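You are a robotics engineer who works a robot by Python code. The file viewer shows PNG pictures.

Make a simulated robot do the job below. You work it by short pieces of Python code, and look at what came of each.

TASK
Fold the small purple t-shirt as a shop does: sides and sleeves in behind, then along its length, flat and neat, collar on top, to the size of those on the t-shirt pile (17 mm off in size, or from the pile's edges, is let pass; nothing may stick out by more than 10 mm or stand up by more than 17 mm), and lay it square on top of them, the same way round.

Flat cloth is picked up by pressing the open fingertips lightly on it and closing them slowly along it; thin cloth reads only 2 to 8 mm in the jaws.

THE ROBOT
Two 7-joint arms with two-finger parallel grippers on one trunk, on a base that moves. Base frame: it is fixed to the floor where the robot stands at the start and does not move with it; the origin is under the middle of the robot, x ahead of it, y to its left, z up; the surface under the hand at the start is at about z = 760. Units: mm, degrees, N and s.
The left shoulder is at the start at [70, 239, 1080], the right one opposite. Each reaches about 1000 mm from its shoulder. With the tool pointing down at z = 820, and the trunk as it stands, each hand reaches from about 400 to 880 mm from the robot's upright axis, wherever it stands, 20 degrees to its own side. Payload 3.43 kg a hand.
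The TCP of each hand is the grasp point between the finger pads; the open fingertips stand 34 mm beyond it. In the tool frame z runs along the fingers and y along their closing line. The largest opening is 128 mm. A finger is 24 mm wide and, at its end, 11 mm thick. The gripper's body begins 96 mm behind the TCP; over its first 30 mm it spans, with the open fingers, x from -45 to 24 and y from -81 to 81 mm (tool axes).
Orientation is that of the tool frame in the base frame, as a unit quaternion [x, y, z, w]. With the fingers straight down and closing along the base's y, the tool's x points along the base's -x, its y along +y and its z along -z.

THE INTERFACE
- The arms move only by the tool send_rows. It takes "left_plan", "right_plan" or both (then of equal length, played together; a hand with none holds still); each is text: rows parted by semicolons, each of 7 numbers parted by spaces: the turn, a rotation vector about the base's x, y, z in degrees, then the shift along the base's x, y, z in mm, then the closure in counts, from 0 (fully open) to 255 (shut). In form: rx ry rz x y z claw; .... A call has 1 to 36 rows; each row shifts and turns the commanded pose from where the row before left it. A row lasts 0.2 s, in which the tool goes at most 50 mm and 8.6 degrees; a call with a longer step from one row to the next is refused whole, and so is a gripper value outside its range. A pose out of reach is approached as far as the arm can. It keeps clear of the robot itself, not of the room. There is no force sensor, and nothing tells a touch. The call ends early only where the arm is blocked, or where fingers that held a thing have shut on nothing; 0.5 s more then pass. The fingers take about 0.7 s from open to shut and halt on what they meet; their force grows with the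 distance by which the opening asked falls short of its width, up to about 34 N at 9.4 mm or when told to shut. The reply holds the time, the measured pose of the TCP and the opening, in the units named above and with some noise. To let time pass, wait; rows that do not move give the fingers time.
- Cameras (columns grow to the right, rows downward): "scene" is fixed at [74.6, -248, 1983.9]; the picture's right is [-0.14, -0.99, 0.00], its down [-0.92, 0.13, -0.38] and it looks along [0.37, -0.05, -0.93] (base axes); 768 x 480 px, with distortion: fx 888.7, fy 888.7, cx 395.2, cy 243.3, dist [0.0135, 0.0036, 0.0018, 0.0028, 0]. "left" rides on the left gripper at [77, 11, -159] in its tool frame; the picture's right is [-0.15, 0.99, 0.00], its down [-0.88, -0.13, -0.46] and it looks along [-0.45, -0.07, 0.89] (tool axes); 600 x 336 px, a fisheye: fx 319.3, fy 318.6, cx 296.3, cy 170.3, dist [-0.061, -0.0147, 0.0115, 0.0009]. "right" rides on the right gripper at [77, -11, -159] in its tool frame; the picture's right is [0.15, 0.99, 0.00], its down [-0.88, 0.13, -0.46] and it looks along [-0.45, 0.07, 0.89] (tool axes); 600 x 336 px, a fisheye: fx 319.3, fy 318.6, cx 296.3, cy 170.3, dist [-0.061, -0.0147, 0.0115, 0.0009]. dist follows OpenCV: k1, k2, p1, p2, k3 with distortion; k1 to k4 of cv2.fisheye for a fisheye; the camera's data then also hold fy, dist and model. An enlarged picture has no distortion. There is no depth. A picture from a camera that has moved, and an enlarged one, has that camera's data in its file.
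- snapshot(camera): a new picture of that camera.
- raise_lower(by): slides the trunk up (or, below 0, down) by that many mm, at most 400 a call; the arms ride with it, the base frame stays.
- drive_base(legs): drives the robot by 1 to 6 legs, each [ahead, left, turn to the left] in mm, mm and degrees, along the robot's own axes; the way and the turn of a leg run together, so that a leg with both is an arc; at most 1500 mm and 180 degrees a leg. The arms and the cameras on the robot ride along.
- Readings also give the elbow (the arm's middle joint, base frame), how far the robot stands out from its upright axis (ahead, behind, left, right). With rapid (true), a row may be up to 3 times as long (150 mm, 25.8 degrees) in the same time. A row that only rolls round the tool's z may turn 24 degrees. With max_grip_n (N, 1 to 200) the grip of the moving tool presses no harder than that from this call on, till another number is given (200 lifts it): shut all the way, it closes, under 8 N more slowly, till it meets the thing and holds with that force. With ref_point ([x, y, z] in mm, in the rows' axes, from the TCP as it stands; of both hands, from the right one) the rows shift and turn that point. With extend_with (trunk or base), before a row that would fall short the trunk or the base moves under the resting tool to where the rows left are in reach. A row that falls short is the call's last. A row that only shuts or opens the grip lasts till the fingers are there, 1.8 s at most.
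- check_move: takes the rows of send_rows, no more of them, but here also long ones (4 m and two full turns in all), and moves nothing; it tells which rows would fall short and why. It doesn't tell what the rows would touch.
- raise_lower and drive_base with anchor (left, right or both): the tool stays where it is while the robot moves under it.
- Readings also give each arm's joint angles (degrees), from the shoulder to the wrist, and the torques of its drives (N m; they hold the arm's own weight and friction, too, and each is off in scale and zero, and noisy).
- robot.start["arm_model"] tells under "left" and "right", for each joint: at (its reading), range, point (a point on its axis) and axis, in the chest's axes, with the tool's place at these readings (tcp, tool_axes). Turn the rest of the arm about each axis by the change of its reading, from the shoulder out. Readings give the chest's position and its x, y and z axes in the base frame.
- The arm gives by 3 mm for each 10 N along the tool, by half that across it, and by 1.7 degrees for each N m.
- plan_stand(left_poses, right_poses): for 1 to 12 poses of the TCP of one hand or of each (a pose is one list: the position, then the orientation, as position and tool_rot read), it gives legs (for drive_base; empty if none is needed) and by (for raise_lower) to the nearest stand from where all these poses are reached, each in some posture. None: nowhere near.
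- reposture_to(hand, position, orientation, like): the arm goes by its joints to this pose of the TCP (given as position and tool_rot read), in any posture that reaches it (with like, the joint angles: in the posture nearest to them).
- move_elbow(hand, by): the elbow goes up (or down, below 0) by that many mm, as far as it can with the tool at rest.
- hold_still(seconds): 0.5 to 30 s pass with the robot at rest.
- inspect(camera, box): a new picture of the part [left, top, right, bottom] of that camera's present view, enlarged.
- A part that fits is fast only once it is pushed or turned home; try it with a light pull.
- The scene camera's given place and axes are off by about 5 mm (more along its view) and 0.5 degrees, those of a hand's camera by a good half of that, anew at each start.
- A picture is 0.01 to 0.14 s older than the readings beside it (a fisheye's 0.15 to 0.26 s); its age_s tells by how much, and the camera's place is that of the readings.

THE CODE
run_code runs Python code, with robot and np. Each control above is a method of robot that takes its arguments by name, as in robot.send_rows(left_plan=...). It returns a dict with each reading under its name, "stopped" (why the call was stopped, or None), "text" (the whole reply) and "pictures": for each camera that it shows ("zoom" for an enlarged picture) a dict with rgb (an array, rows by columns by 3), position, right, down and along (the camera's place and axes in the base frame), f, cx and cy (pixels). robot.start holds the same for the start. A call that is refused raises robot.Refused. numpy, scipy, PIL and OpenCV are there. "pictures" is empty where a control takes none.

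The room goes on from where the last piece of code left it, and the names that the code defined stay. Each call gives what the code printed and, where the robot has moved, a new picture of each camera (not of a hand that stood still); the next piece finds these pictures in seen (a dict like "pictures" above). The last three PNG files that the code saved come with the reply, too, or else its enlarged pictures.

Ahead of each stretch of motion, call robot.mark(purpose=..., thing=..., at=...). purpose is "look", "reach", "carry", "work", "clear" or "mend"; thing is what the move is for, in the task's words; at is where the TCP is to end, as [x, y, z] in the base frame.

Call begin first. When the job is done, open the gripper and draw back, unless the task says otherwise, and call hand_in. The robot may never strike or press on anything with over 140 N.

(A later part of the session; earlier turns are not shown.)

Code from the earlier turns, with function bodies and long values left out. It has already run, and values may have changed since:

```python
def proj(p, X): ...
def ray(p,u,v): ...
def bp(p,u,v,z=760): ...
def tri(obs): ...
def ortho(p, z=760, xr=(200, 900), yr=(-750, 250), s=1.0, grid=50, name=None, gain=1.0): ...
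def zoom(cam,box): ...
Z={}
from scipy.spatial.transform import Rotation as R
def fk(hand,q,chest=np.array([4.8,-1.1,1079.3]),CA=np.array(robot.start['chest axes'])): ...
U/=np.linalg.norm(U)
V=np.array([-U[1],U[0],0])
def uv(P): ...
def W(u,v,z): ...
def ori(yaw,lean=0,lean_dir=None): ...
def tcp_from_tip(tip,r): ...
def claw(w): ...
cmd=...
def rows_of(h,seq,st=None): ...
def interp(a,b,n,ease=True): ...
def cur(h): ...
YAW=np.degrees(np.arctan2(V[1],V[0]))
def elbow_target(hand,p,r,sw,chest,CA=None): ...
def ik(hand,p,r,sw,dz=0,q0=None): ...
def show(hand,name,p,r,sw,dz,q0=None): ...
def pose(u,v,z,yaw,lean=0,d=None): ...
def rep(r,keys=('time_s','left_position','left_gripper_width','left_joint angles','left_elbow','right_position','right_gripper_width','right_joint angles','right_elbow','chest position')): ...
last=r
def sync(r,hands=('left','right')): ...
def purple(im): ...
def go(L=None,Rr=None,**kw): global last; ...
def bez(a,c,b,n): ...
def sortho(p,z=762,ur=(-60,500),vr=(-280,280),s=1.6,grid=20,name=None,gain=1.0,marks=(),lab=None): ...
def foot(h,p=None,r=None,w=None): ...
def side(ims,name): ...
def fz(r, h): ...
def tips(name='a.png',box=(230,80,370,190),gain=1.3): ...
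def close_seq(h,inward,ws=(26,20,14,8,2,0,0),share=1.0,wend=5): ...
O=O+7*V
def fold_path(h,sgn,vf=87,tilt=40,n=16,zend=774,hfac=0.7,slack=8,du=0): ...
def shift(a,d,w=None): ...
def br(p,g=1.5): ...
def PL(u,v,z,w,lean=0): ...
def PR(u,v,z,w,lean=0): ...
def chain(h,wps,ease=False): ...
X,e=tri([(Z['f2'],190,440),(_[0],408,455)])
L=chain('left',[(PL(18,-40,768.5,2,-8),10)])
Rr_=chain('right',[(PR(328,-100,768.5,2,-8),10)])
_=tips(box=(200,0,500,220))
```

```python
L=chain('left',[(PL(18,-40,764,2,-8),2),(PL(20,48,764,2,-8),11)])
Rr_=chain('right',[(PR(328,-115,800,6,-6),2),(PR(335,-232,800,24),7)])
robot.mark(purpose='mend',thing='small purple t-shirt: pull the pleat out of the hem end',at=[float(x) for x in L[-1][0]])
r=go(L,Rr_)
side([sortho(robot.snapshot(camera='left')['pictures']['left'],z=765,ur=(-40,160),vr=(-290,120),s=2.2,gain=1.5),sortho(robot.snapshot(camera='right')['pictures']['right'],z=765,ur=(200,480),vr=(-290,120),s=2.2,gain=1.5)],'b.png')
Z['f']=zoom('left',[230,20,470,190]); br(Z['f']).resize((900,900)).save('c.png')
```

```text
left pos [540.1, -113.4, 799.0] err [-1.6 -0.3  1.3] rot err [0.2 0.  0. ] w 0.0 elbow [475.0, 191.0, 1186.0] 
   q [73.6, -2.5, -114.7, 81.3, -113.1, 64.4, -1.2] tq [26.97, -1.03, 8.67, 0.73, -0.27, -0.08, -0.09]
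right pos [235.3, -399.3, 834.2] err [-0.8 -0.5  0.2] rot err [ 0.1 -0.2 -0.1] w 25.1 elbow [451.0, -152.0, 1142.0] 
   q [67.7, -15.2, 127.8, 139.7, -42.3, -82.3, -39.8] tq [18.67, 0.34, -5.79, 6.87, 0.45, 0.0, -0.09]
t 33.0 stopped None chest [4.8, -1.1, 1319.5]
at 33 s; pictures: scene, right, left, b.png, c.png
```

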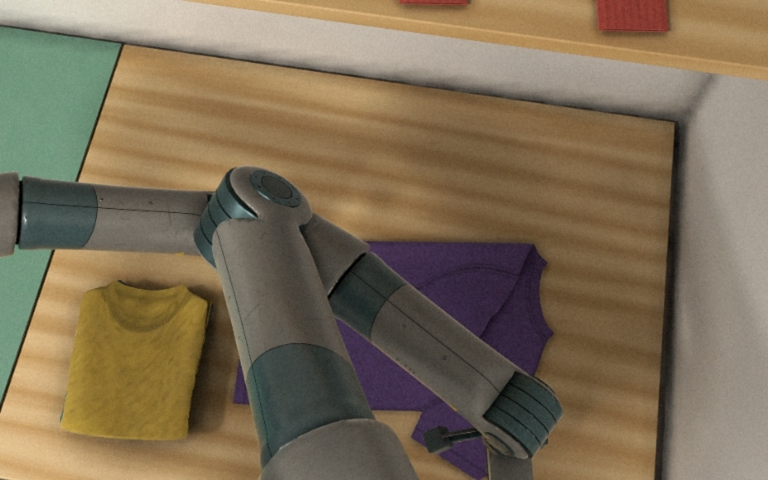

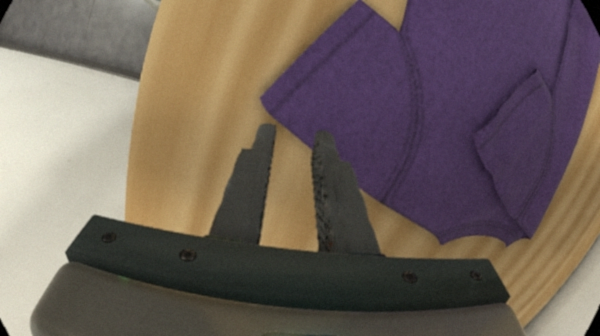

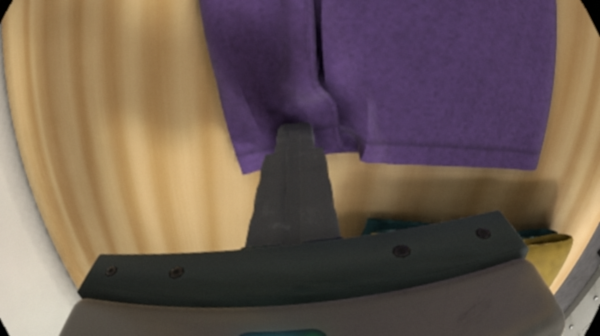

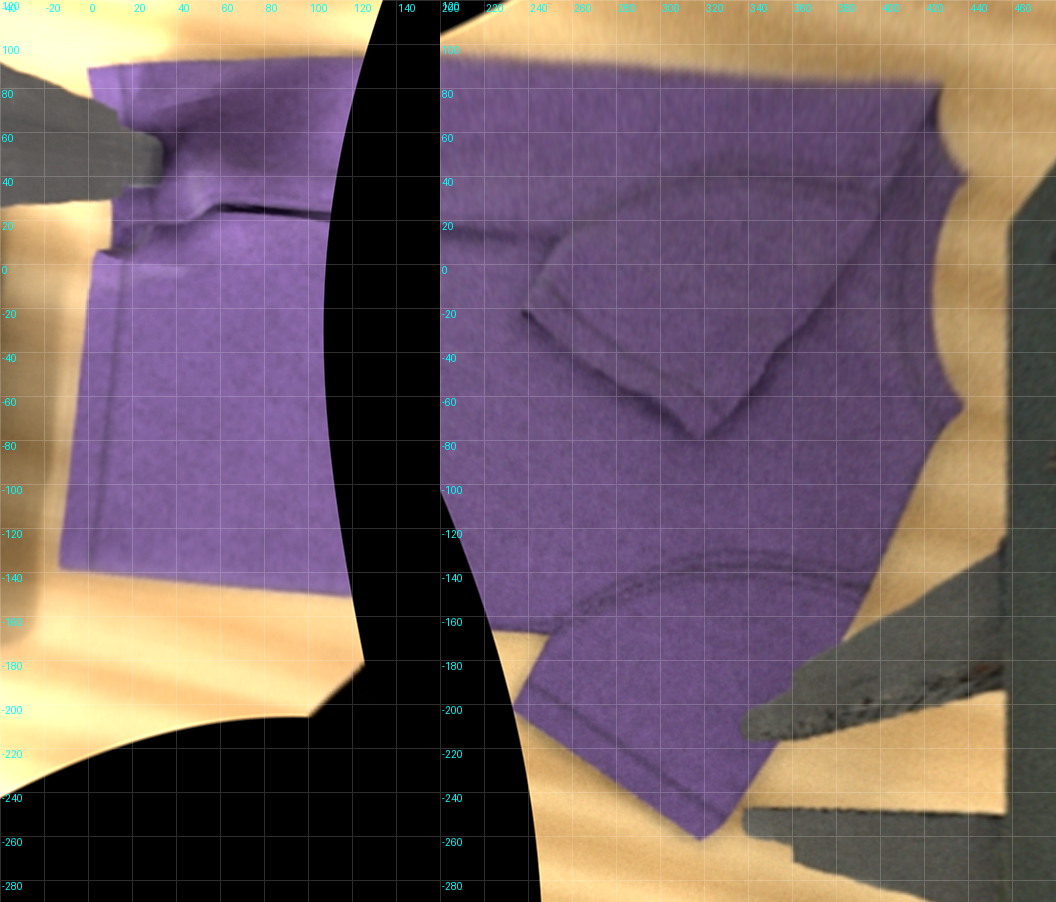

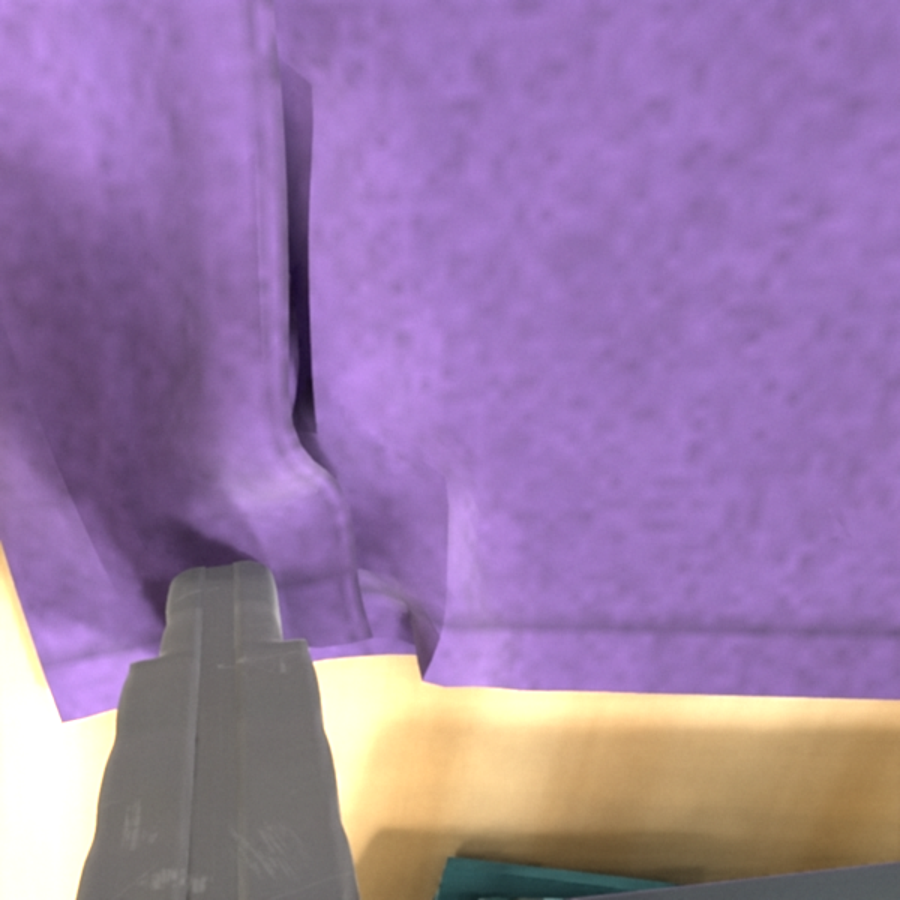

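```python
def PLs(u,vfar,w,z):  # far pad at vfar; tilted so the near tip is 2.4 mm lower
    lean=-np.degrees(np.arctan2(2.4,w+11))
    return PL(u,vfar-w/2,z,w,lean)
L=chain('left',[(PL(20,48,786,2,-5),2),(PLs(22,46,68,784),3),(PLs(22,46,68,784),1),(PLs(22,46,68,762),4)])
robot.mark(purpose='mend',thing='small purple t-shirt: spread the pleat at the hem',at=[float(x) for x in L[-1][0]])
r=go(L); print(np.round(fz(r,'left'),1))
Z['f']=zoom('left',[180,20,440,190]); br(Z['f']).resize((900,900)).save('c.png')
```

```text
left pos [528.5, -113.2, 819.1] err [19.1 -1.3 23.1] rot err [ 0.1 -2.   0.1] w 45.9 elbow [479.0, 194.0, 1196.0] 
   q [74.9, -2.0, -112.6, 82.6, -107.6, 66.9, -3.6] tq [27.14, -2.18, 9.48, 1.34, 0.14, 0.12, -0.02]
t 34.3 stopped None chest [5.3, -1.1, 1319.5]
[ 1.2  7.4 51.9]
at 34 s; pictures: scene, left, c.png
```

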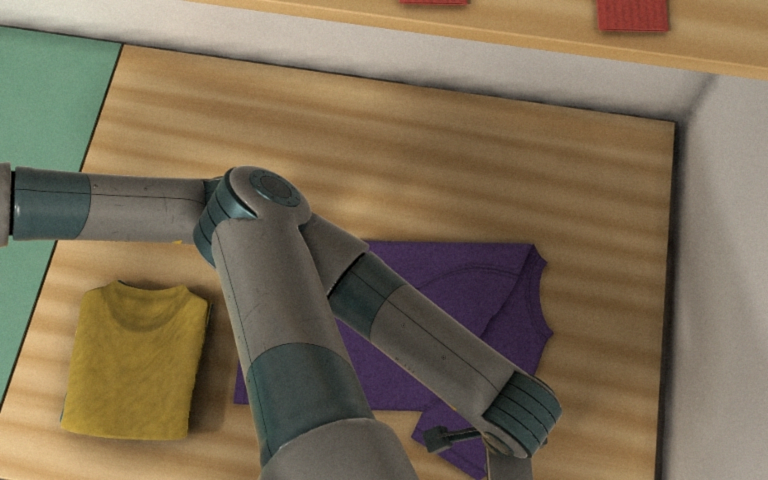

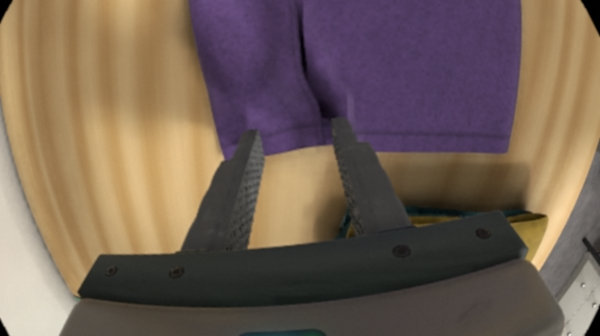

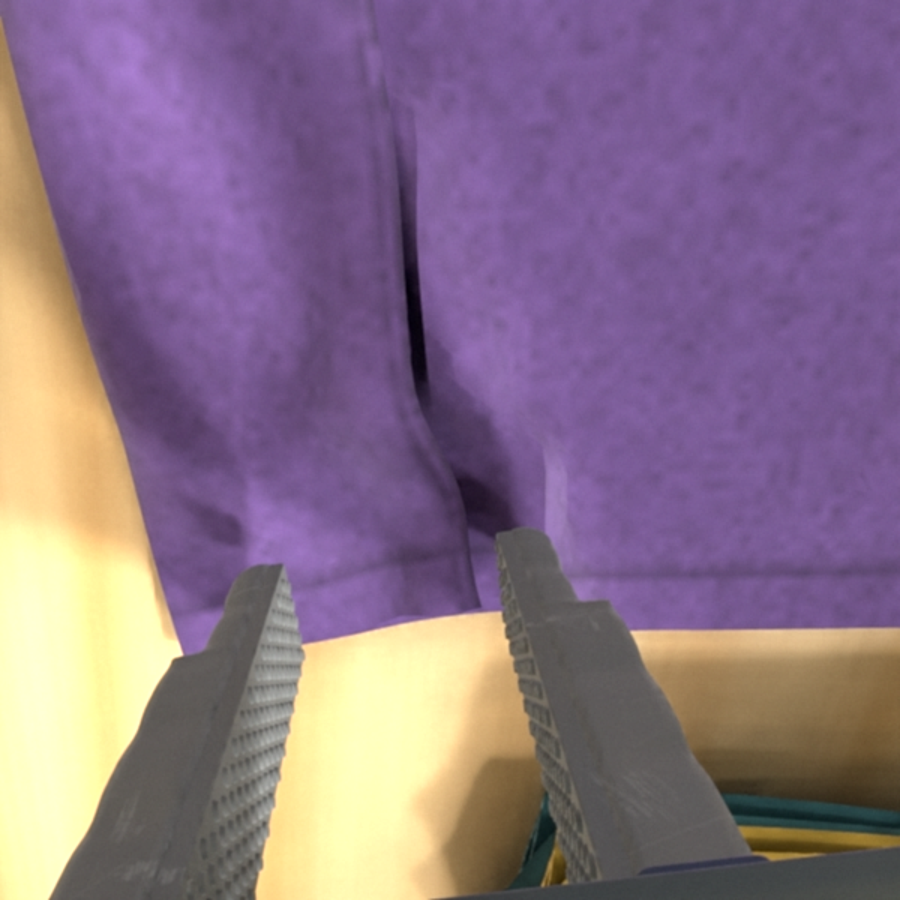

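```python
print(last['text'])
```

```text
time_s: 34.3
left_position: [528.5, -113.2, 819.1]
left_tool_rot: [-0.671, 0.741, -0.022, 0.024]
left_gripper_width: 45.9
left_joint angles: [74.9, -2.0, -112.6, 82.6, -107.6, 66.9, -3.6]
left_joint torques: [27.14, -2.18, 9.48, 1.34, 0.14, 0.12, -0.02]
left_elbow: [479.0, 194.0, 1196.0]
left hand out of reach, approached as far as the arm can: row 4 (row 4: the arm would meet the other arm; short by 9.0 mm and 1.0 degrees)
right_position: [235.8, -398.8, 834.3]
right_tool_rot: [0.743, 0.67, 0.001, 0.0]
right_gripper_width: 25.1
right_joint angles: [67.8, -15.3, 127.8, 139.8, -42.3, -82.3, -39.7]
right_joint torques: [18.7, -0.25, -5.39, 7.32, 0.5, 0.02, -0.07]
right_elbow: [451.0, -151.0, 1142.0]
left joints allow a turn about the tool's z of: [40.0, -210.0]
trunk travel left (down, up): [-800.0, 140.0]
robot x, y, heading: [-0.7, -0.9, 0.2]
stands out: [590.0, 300.0, 300.0, 450.0]
chest position: [5.3, -1.1, 1319.5]
chest axes: [[1.0, 0.0, -0.004], [0.0, 1.0, 0.0008], [0.004, -0.0008, 1.0]]
at 34 s; pictures: none, as the robot has not moved
```

```python
r=robot.move_elbow(hand='right',by=95); print(r['text'])
sync(r,('left',)); cmd['left']['w']=46
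L=chain('left',[(PLs(22,46,68,783),2),(PLs(22,46,68,762),4)])
print(robot.check_move(left_plan=rows_of('left',L))['text'])
```

```text
time_s: 35.5
left_position: [528.2, -113.9, 818.9]
left_tool_rot: [-0.671, 0.741, -0.021, 0.025]
left_gripper_width: 45.9
left_joint angles: [74.9, -2.0, -112.6, 82.6, -107.6, 66.9, -3.6]
left_joint torques: [27.66, -0.86, 9.69, 1.3, 0.14, -0.03, -0.07]
left_elbow: [479.0, 194.0, 1196.0]
right_position: [235.8, -399.6, 834.1]
right_tool_rot: [0.742, 0.67, 0.002, 0.001]
right_gripper_width: 25.1
right_joint angles: [81.5, -1.2, 143.7, 139.9, -39.3, -66.7, -58.6]
right_joint torques: [20.49, 0.63, -4.61, 6.58, 0.42, 0.09, -0.08]
right_elbow: [490.0, -250.0, 1230.0]
trunk travel left (down, up): [-800.0, 140.0]
robot x, y, heading: [-0.7, -0.9, 0.2]
stands out: [590.0, 300.0, 300.0, 450.0]
chest position: [5.2, -2.1, 1319.4]
chest axes: [[1.0, 0.0001, -0.004], [-0.0001, 1.0, 0.0016], [0.004, -0.0016, 1.0]]
every row is in reach
at 35 s; pictures: scene
```

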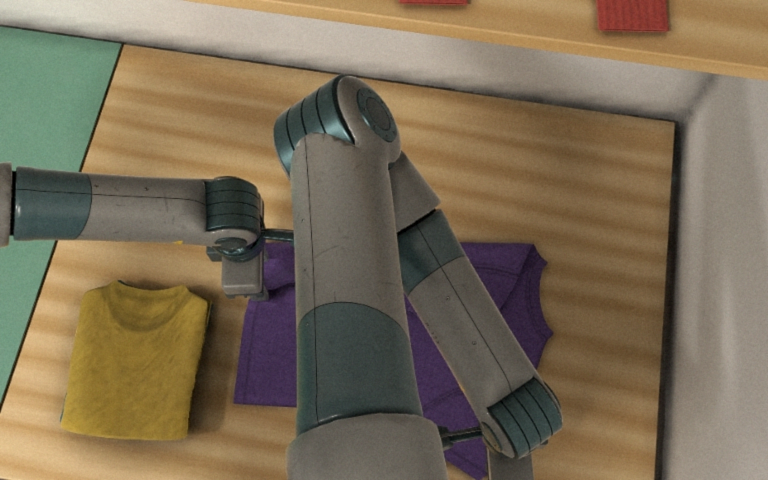

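```python
r=go(chain('left',[(PLs(22,46,68,780),2),(PLs(22,46,68,772),1)]))
def resync(h,r=None):
    r=r or last; cmd[h]['p']=np.array(r[h+'_position']); cmd[h]['r']=R.from_quat(r[h+'_tool_rot'])
resync('left')
r=go(chain('left',[(PLs(22,46,68,762),3)])); print(np.round(fz(r,'left'),1))
Z['f']=zoom('left',[180,20,440,190]); br(Z['f']).resize((900,900)).save('c.png')
```

```text
left pos [509.4, -110.8, 805.4] err [-0.   1.1 -0.6] rot err [-0.3 -0.3  0.2] w 68.0 elbow [476.0, 199.0, 1185.0] 
   q [73.3, -1.4, -113.0, 83.9, -108.0, 66.2, -2.6] tq [26.81, -1.71, 9.39, 1.26, 0.18, -0.04, -0.03]
t 36.5 stopped None chest [5.4, -1.5, 1319.5]
left pos [509.9, -112.3, 798.1] err [ 0.5 -0.4  2.1] rot err [-0.2  0.3 -0.4] w 68.0 elbow [474.0, 195.0, 1180.0] 
   q [72.6, -1.9, -113.1, 82.3, -107.5, 65.9, -4.3] tq [26.06, -2.32, 8.58, 1.56, 0.1, -0.28, -0.09]
t 37.4 stopped None chest [5.2, -1.4, 1319.5]
[ 2.8  7.  49.4]
at 38 s; pictures: scene, left, c.png
```

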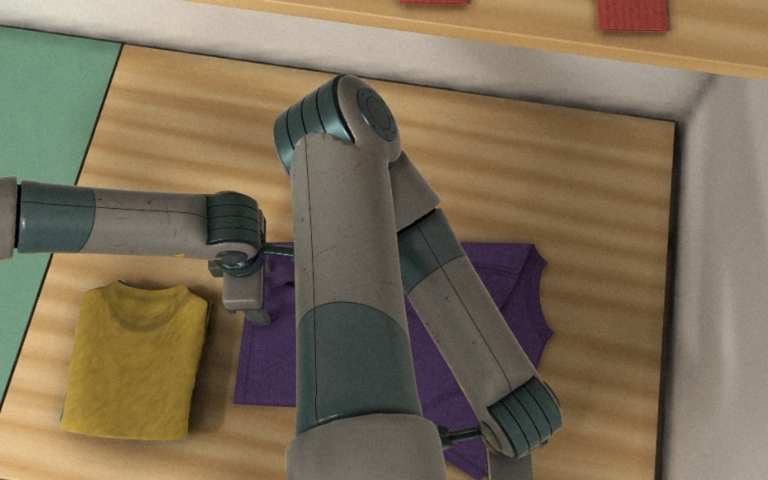

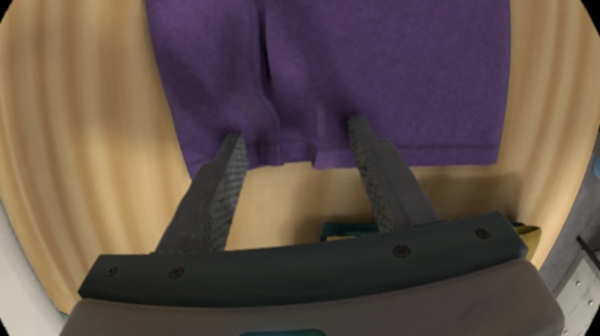

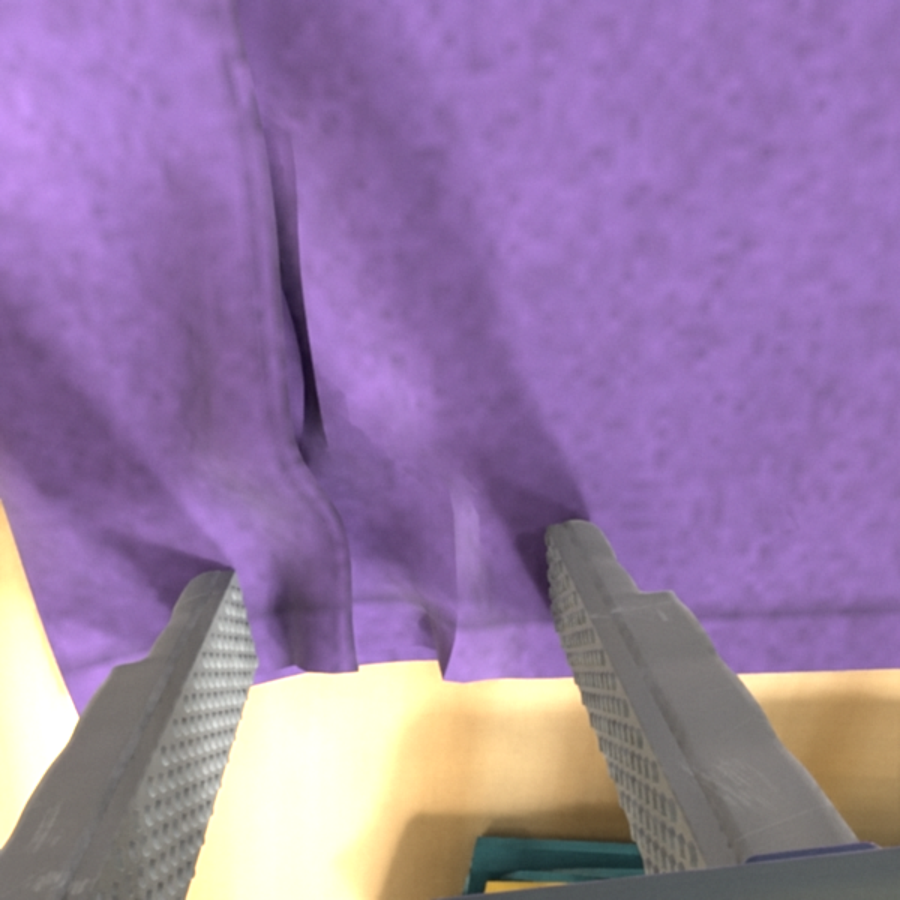

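```python
r=go(chain('left',[(PLs(22,46,94,761.5),6)])); print(np.round(fz(r,'left'),1))
Z['f']=zoom('left',[180,20,440,190]); 
side([br(Z['f']).resize((800,800)),sortho(robot.snapshot(camera='left')['pictures']['left'],z=765,ur=(-40,160),vr=(-200,120),s=2.5,gain=1.5)],'c.png')
```

```text
left pos [497.4, -111.2, 797.6] err [ 0.7 -0.6  2.1] rot err [-0.1  0.2 -0.2] w 93.3 elbow [474.0, 197.0, 1179.0] 
   q [72.5, -1.7, -113.4, 84.2, -108.1, 66.3, -2.4] tq [24.69, -1.16, 7.94, 1.92, 0.34, 0.11, -0.05]
t 39.1 stopped None chest [5.2, -1.4, 1319.4]
[ 2.2  8.9 48.7]
at 39 s; pictures: scene, left, c.png
```

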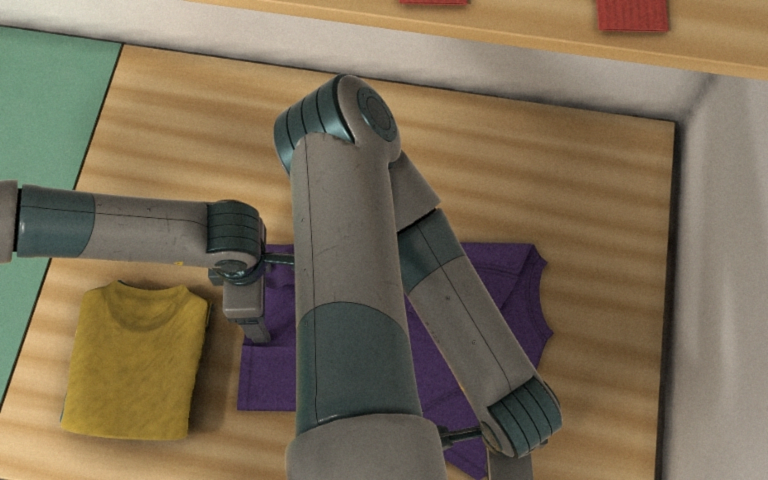

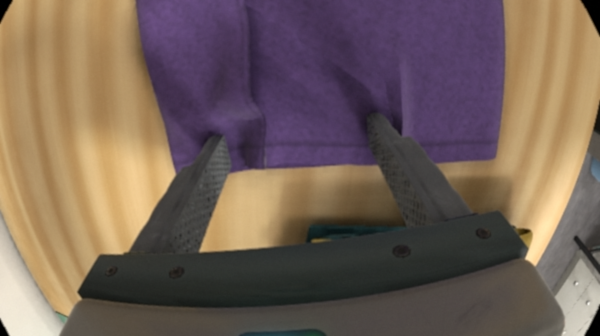

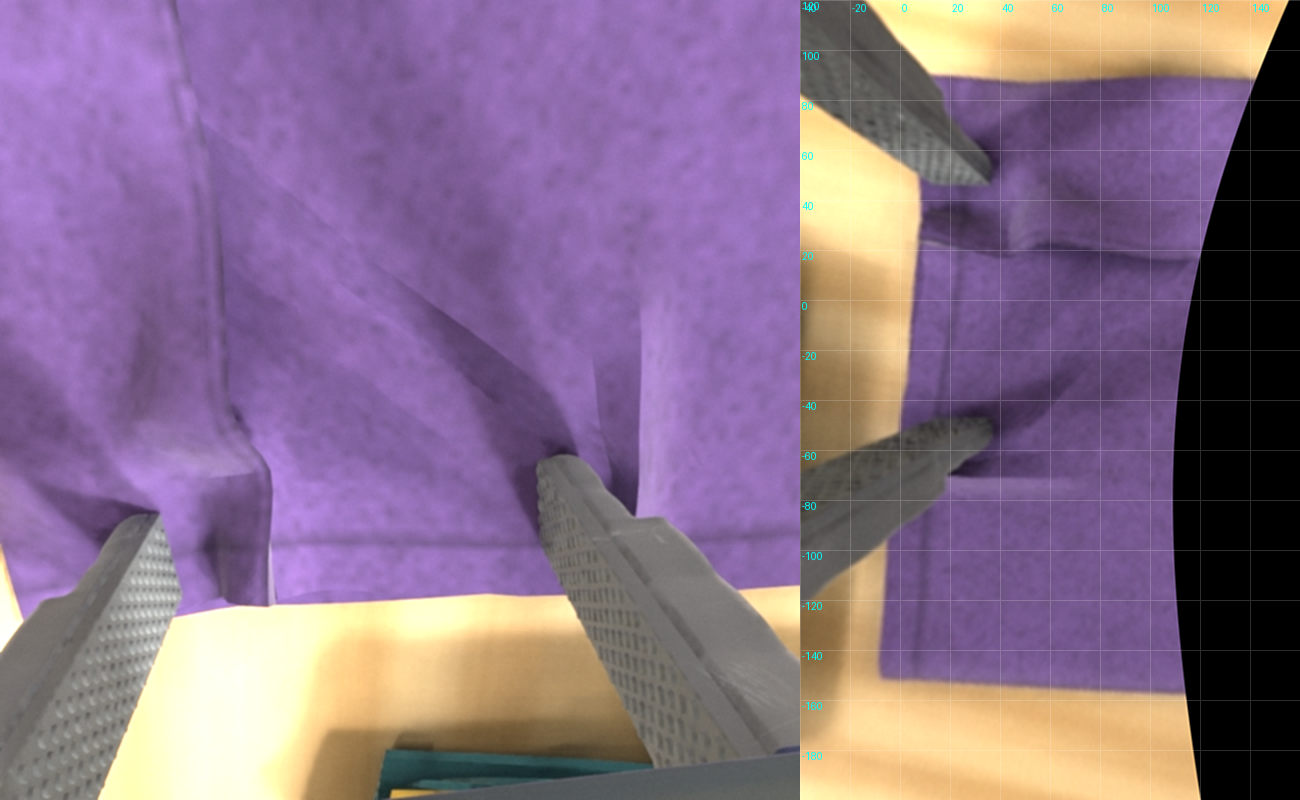

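```python
L=chain('left',[(PLs(22,46,94,785),2),(PL(12,-137,792,24),6)])
robot.mark(purpose='reach',thing='small purple t-shirt: near hem corner and near sleeve',at=[float(x) for x in L[-1][0]])
r=go(L)
Z['e']=zoom('scene',[215,200,590,480])
sortho(Z['e'],z=763,name='a.png',ur=(-40,480),vr=(-280,140),s=2,gain=1.4)
def snap(c): return robot.snapshot(camera=c)['pictures'][c]
side([sortho(snap('left'),z=763,ur=(-40,160),vr=(-290,120),s=2.2,gain=1.5,marks=foot('left')),sortho(snap('right'),z=763,ur=(200,480),vr=(-290,120),s=2.2,gain=1.5,marks=foot('right'))],'b.png')
```

```text
left pos [362.7, -87.7, 827.3] err [-0.5 -0.7  1.3] rot err [ 0.1  0.1 -0.1] w 24.4 elbow [475.0, 209.0, 1181.0] 
   q [73.0, -0.2, -116.0, 108.6, -115.6, 72.4, 20.8] tq [23.63, -1.51, 8.91, 3.85, 0.22, -0.03, -0.07]
t 41.2 stopped None chest [5.0, -1.3, 1319.5]
at 41 s; pictures: scene, left, a.png, b.png
```

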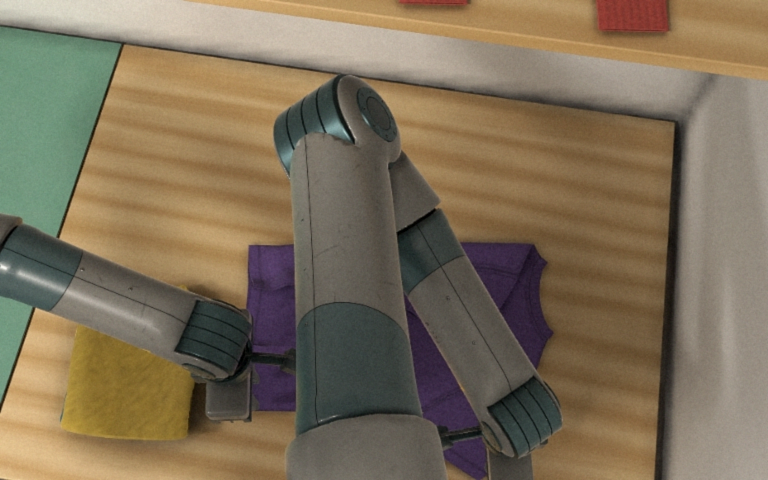

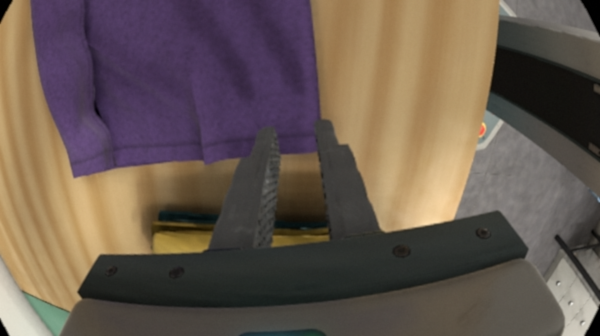

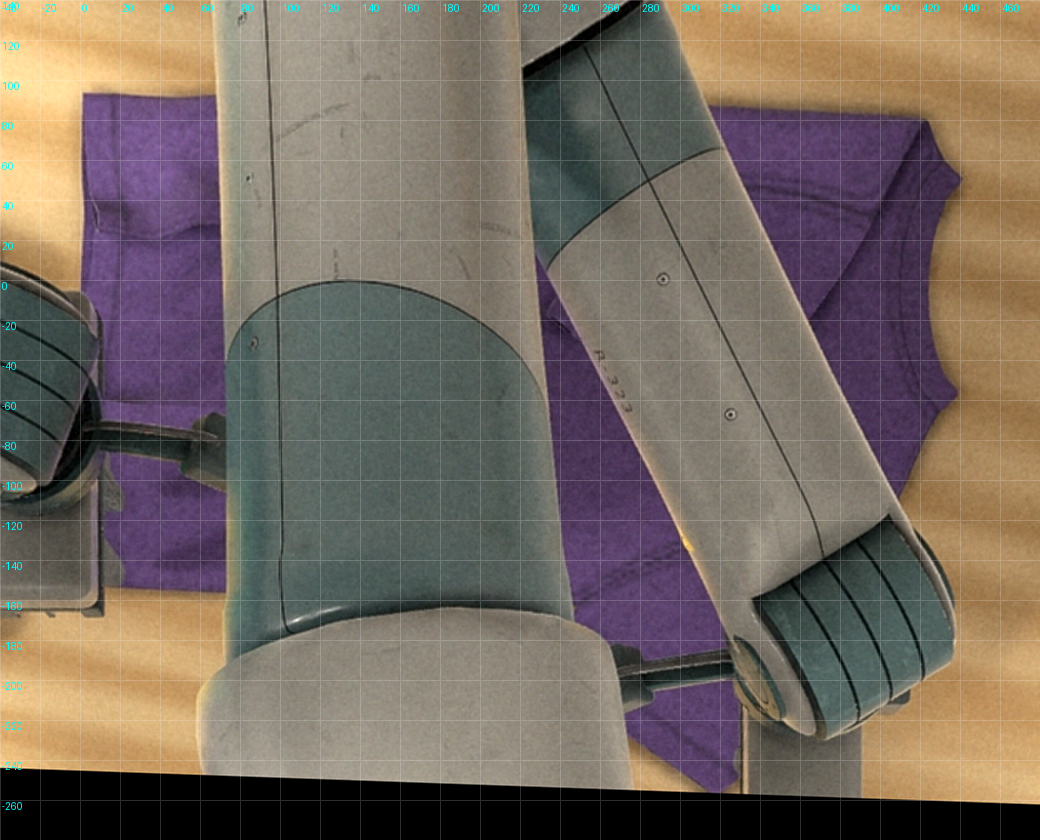

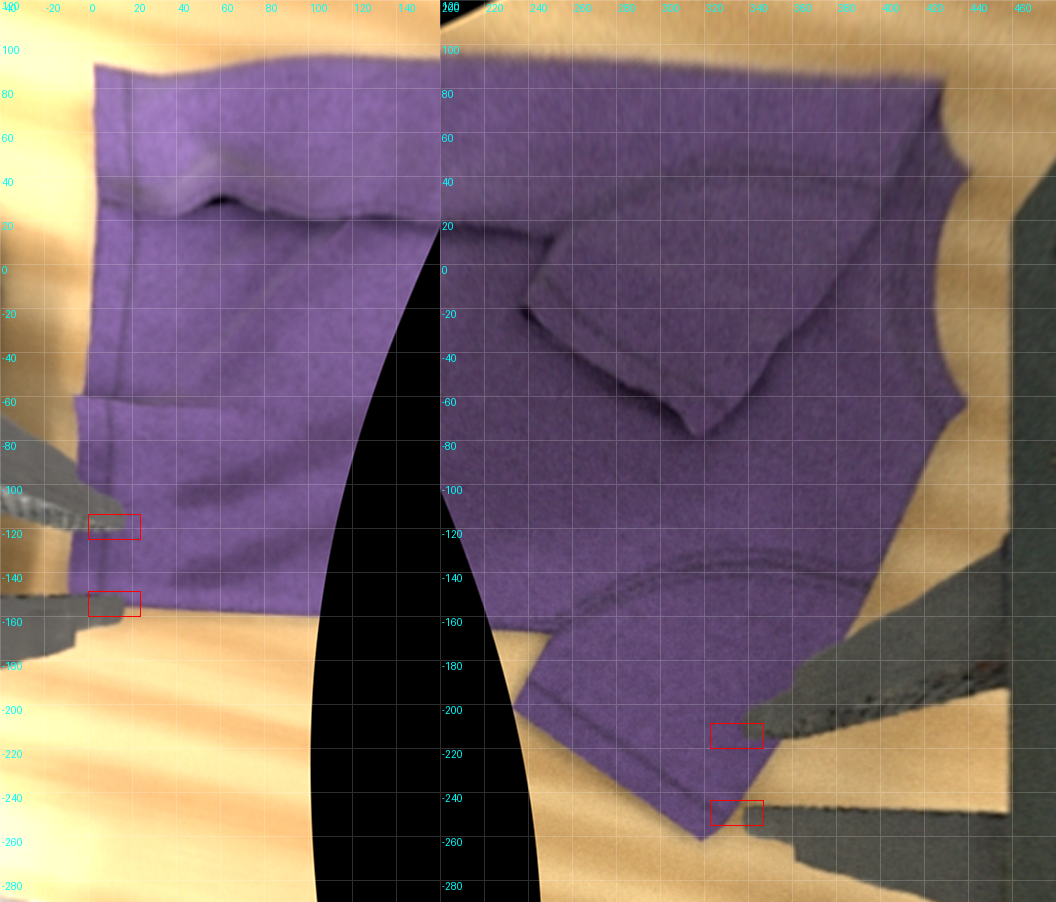

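```python
def set_frame(p0,p1):
    global O,U,V,YAW
    a=W(*p0,0); b=W(*p1,0); O=a; U=(b-a)/np.linalg.norm(b-a); V=np.array([-U[1],U[0],0]); YAW=np.degrees(np.arctan2(V[1],V[0])); print(O,U,YAW)
hc=W(-8,-154.5,0); sc=W(318,-261,0)
set_frame((-1,7),(439,-3)); print(uv(hc),uv(sc))
resync('left'); resync('right')
L=chain('left',[(PL(11,-143.5,770,24),2),(PL(11,-143.5,760.3,24),3)])
Rr_=chain('right',[(PR(322,-235,772,24),2),(PR(322,-235,760.3,24),3)])
print(robot.check_move(left_plan=rows_of('left',L),right_plan=rows_of('right',Rr_))['text'])
r=go(L,Rr_); print(np.round(fz(r,'left'),1),np.round(fz(r,'right'),1))
_=tips()
```

```text
[507.78381925 -88.57533105   0.        ] [-0.12340863 -0.99235594  0.        ] -7.088865737162471
[  -3.3 -161.6] [ 325.  -260.7]
every row is in reach
left pos [364.2, -81.7, 796.2] err [0.2 0.1 1.9] rot err [ 0.   0.2 -0. ] w 24.4 elbow [469.0, 212.0, 1163.0] 
   q [70.6, 0.2, -118.3, 105.7, -118.0, 70.1, 18.4] tq [21.89, -1.17, 6.81, 2.56, 0.19, 0.04, -0.08]
right pos [234.6, -378.7, 796.3] err [-0.2  0.4  2. ] rot err [-0.4  0.1 -0. ] w 23.8 elbow [474.0, -192.0, 1181.0] 
   q [74.5, -8.9, 143.6, 136.2, -34.9, -68.6, -49.3] tq [18.52, -0.56, -3.52, 6.15, 0.41, 0.1, -0.01]
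t 42.8 stopped None chest [4.2, -0.7, 1319.5]
[ 8.4  8.8 46.6] [13.9  7.7 50.9]
at 43 s; pictures: scene, right, left, a.png
```

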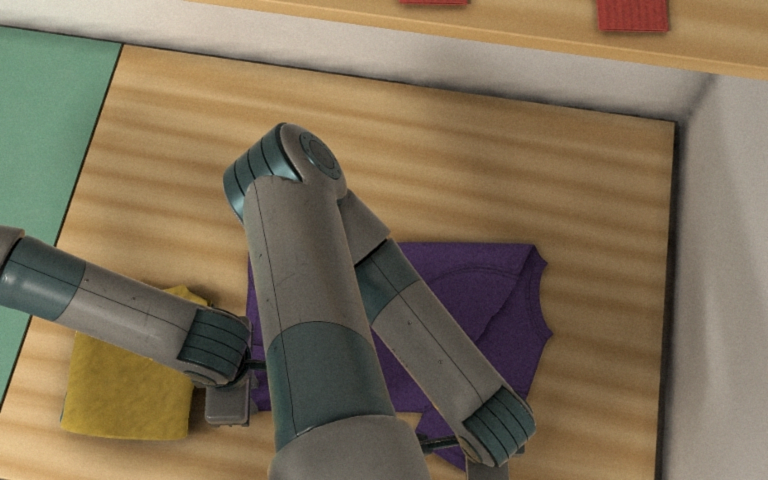

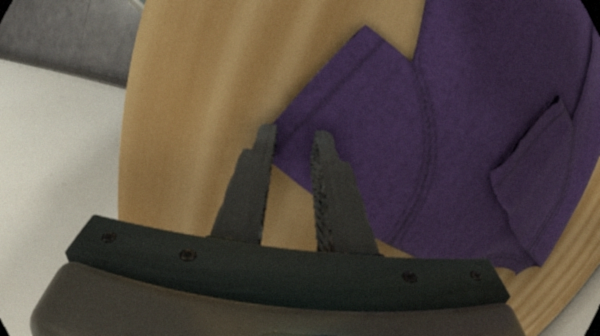

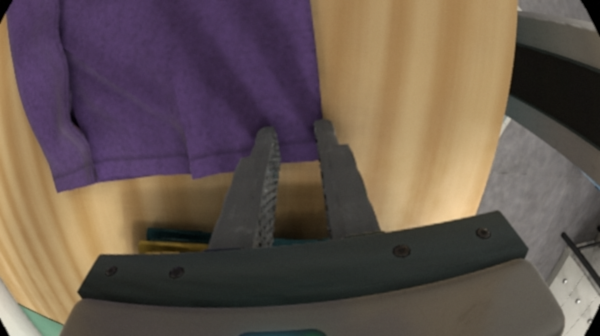

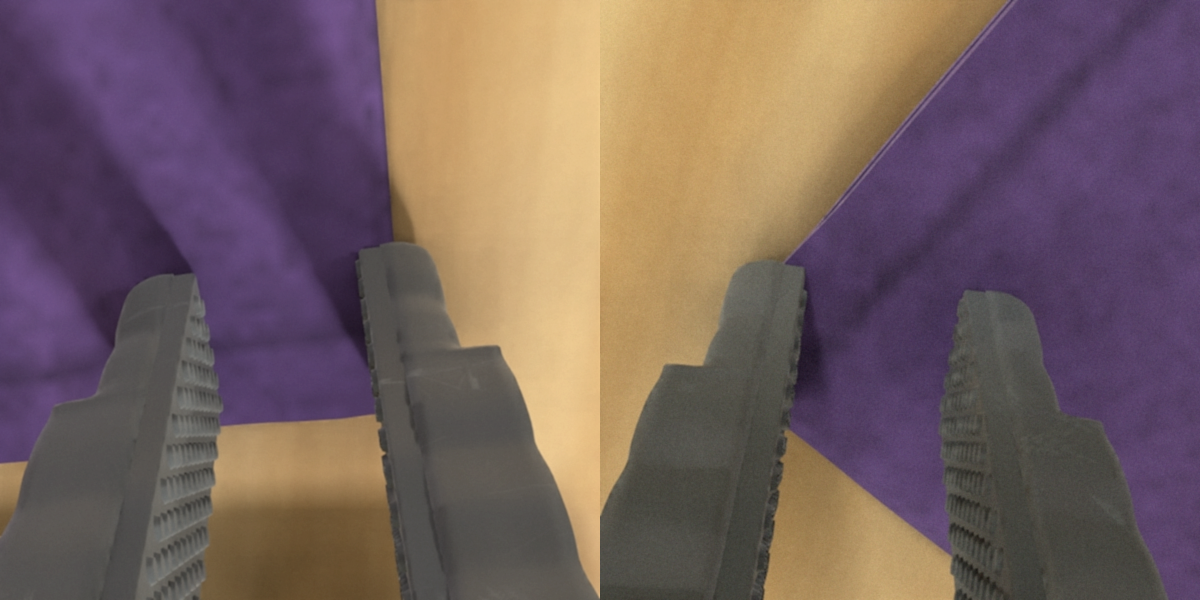

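```python
robot.mark(purpose='work',thing='small purple t-shirt: fold the near side and sleeve in',at=[float(x) for x in PR(322,40,775,0,40)[0]])
r=go(close_seq('left',V,ws=(20,14,8,2,0,0),share=0.5),close_seq('right',V,ws=(20,14,8,2,0,0),share=0.8))
_=tips()
side([sortho(snap('left'),z=763,ur=(-40,160),vr=(-290,120),s=2.2,gain=1.5),sortho(snap('right'),z=763,ur=(200,480),vr=(-290,120),s=2.2,gain=1.5)],'b.png')
Z['e']=zoom('scene',[215,200,590,480])
sortho(Z['e'],z=763,name='c.png',ur=(-40,480),vr=(-280,140),s=2,gain=1.4)
```

```text
left pos [368.5, -82.3, 796.4] err [-0.2  0.1  2.1] rot err [ 0.   0.2 -0.1] w 2.2 elbow [470.0, 212.0, 1164.0] 
   q [70.8, 0.2, -118.1, 105.1, -117.6, 69.9, 17.6] tq [22.07, -1.21, 7.37, 0.93, -0.22, 0.23, -0.01]
right pos [241.7, -379.4, 796.3] err [-0.7  0.7  2. ] rot err [-0.2  0.4 -0.1] w 1.9 elbow [476.0, -191.0, 1188.0] 
   q [75.5, -9.1, 143.4, 135.4, -36.2, -66.9, -48.0] tq [19.46, 0.16, -4.31, 4.7, 0.77, -0.27, -0.02]
t 49.3 stopped None chest [3.9, -0.6, 1319.3]
at 50 s; pictures: scene, right, left, a.png, b.png, c.png
```

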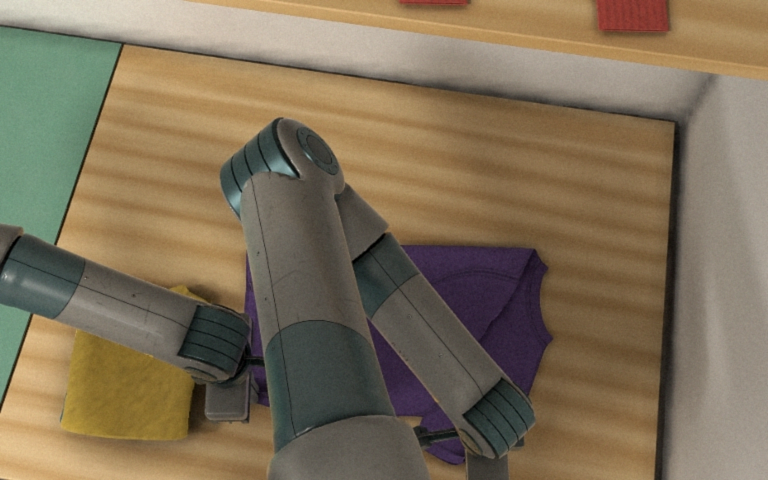

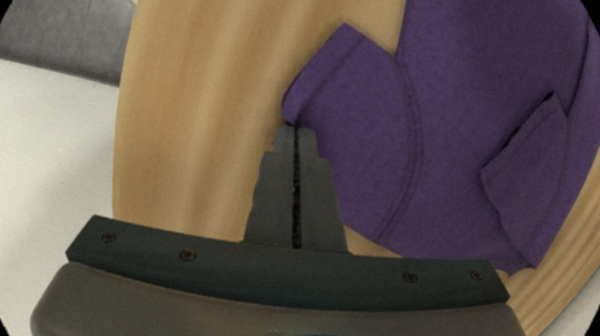

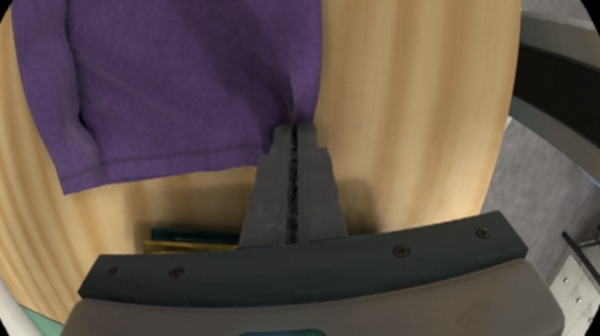

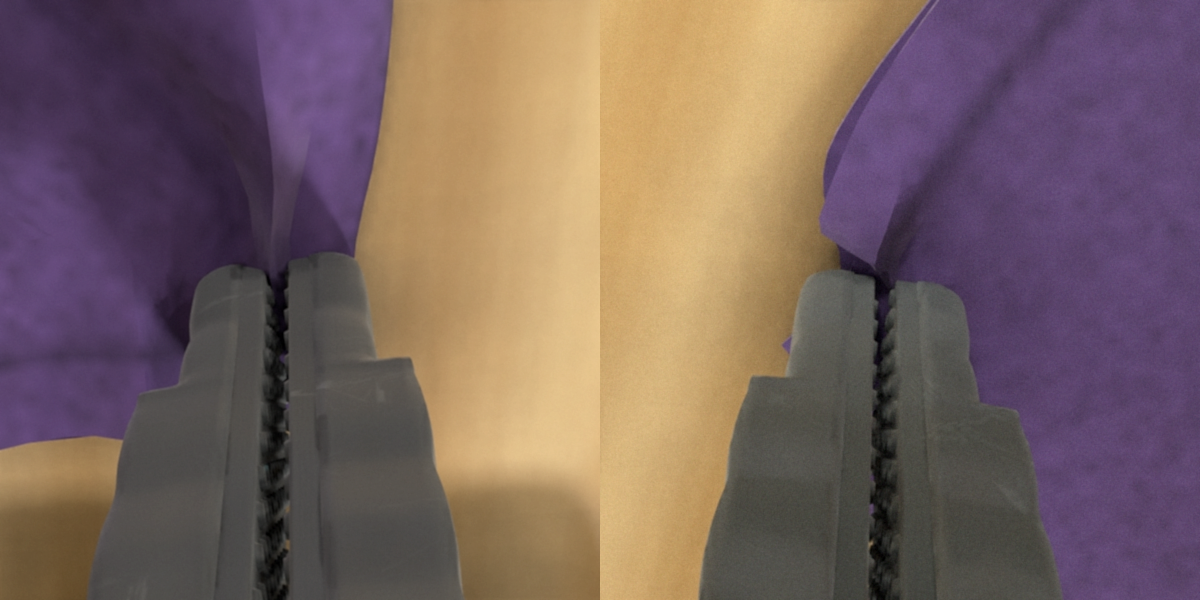

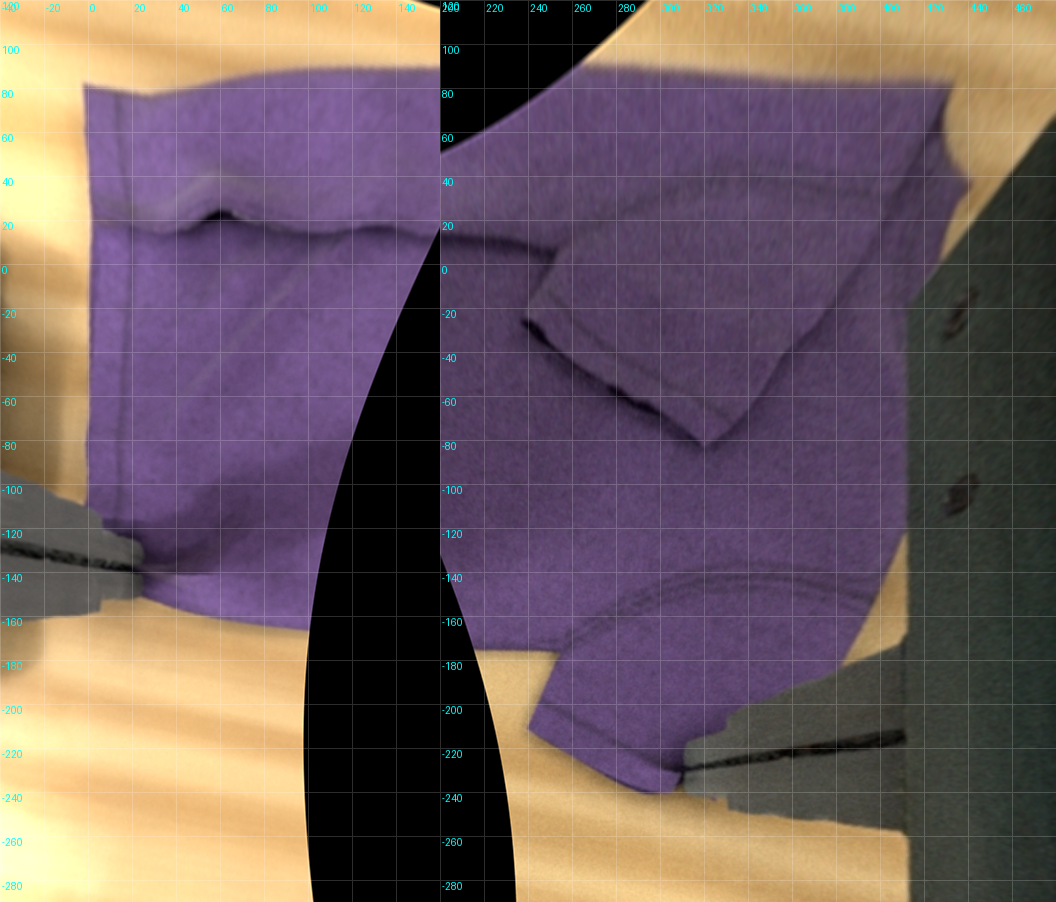

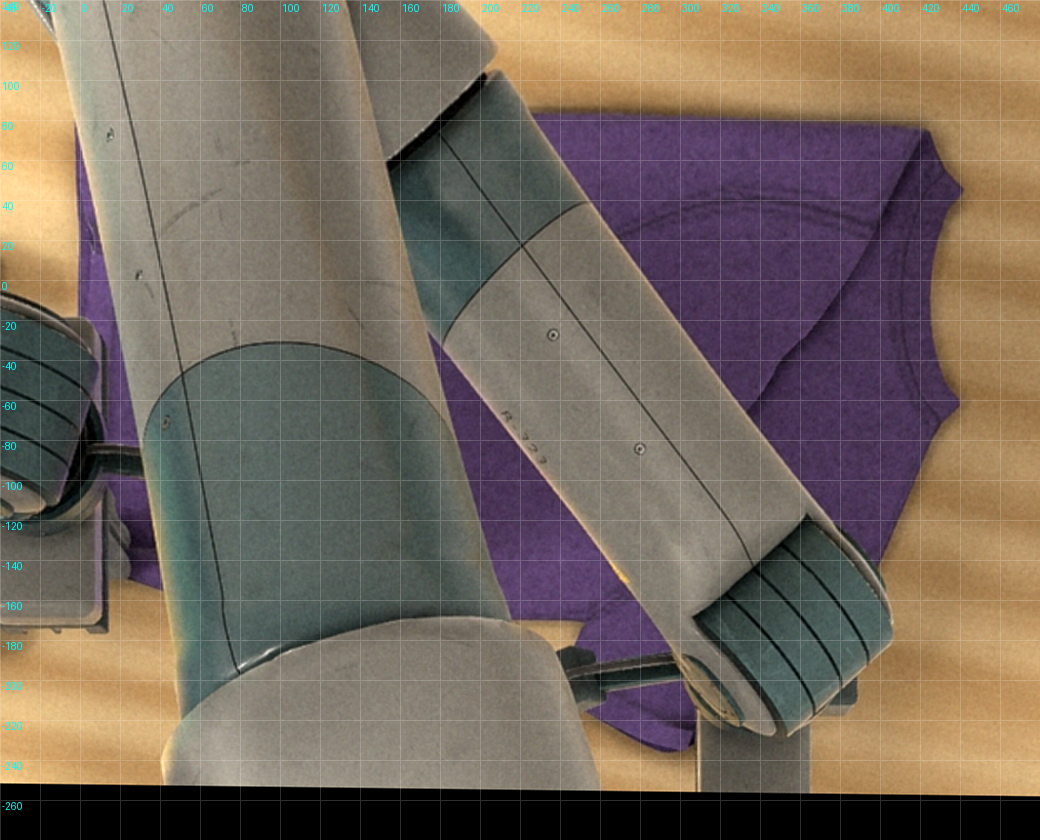

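```python
L=fold_path('left',-1,vf=91,hfac=0.6,tilt=42,zend=774); Rr_=fold_path('right',-1,vf=97,hfac=0.75,tilt=42,zend=779)
c=robot.check_move(left_plan=rows_of('left',L),right_plan=rows_of('right',Rr_)); print(c['text'])
if 'every row' in c['text']:
    r=go(L,Rr_)
    _=tips(box=(150,20,450,240))
    side([sortho(snap('left'),z=766,ur=(-40,200),vr=(-140,140),s=2.2,gain=1.5),sortho(snap('right'),z=766,ur=(160,480),vr=(-140,140),s=2.2,gain=1.5)],'b.png')
    Z['e']=zoom('scene',[215,200,590,420])
    sortho(Z['e'],z=765,name='c.png',ur=(-40,480),vr=(-140,140),s=2,gain=1.4)
```

```text
every row is in reach
left pos [374.4, -82.7, 806.8] err [-101.8   13.     7.5] rot err [ -4.9 -36.8  -0. ] w 2.2 elbow [473.0, 219.0, 1171.0] 
   q [71.7, 1.2, -116.0, 103.1, -110.6, 68.8, 11.8] tq [24.3, -0.54, 9.23, 2.88, 0.38, -0.11, -0.11]
right pos [253.6, -381.5, 831.9] err [-260.2   32.3   27.6] rot err [ -4.7 -36.8   0.4] w 0.0 elbow [488.0, -186.0, 1236.0] 
   q [82.2, -9.9, 140.8, 137.1, -46.2, -60.8, -44.0] tq [21.01, 0.76, -5.58, 5.94, 0.37, 0.19, 0.04]
t 50.6 stopped stopped in row 3 (right hand): the held thing left the tool; the commanded pose is now the measured one chest [5.1, -0.6, 1319.2]
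time_s: 50.6
left_position: [374.4, -82.7, 806.8]
left_tool_rot: [-0.661, 0.75, 0.03, -0.03]
left_gripper_width: 2.2
left_joint angles: [71.7, 1.2, -116.0, 103.1, -110.6, 68.8, 11.8]
left_joint torques: [24.3, -0.54, 9.23, 2.88, 0.38, -0.11, -0.11]
left_elbow: [473.0, 219.0, 1171.0]
right_position: [253.6, -381.5, 831.9]
right_tool_rot: [0.747, 0.664, -0.03, -0.031]
right_gripper_width: 0.0
right_joint angles: [82.2, -9.9, 140.8, 137.1, -46.2, -60.8, -44.0]
right_joint torques: [21.01, 0.76, -5.58, 5.94, 0.37, 0.19, 0.04]
right_elbow: [488.0, -186.0, 1236.0]
left joints allow a turn about the tool's z of: [190.0, -200.0]
right joints allow a turn about the tool's z of: [220.0, -70.0]
trunk travel left (down, up): [-800.0, 140.0]
robot x, y, heading: [-0.6, -0.9, 0.2]
stands out: [580.0, 300.0, 310.0, 440.0]
chest position: [5.1, -0.6, 1319.2]
chest axes: [[1.0, 0.0, -0.0038], [0.0, 1.0, 0.0005], [0.0038, -0.0005, 1.0]]
stopped in row 3 (right hand): the held thing left the tool; the commanded pose is now the measured one
at 51 s; pictures: scene, right, left, a.png, b.png, c.png
```

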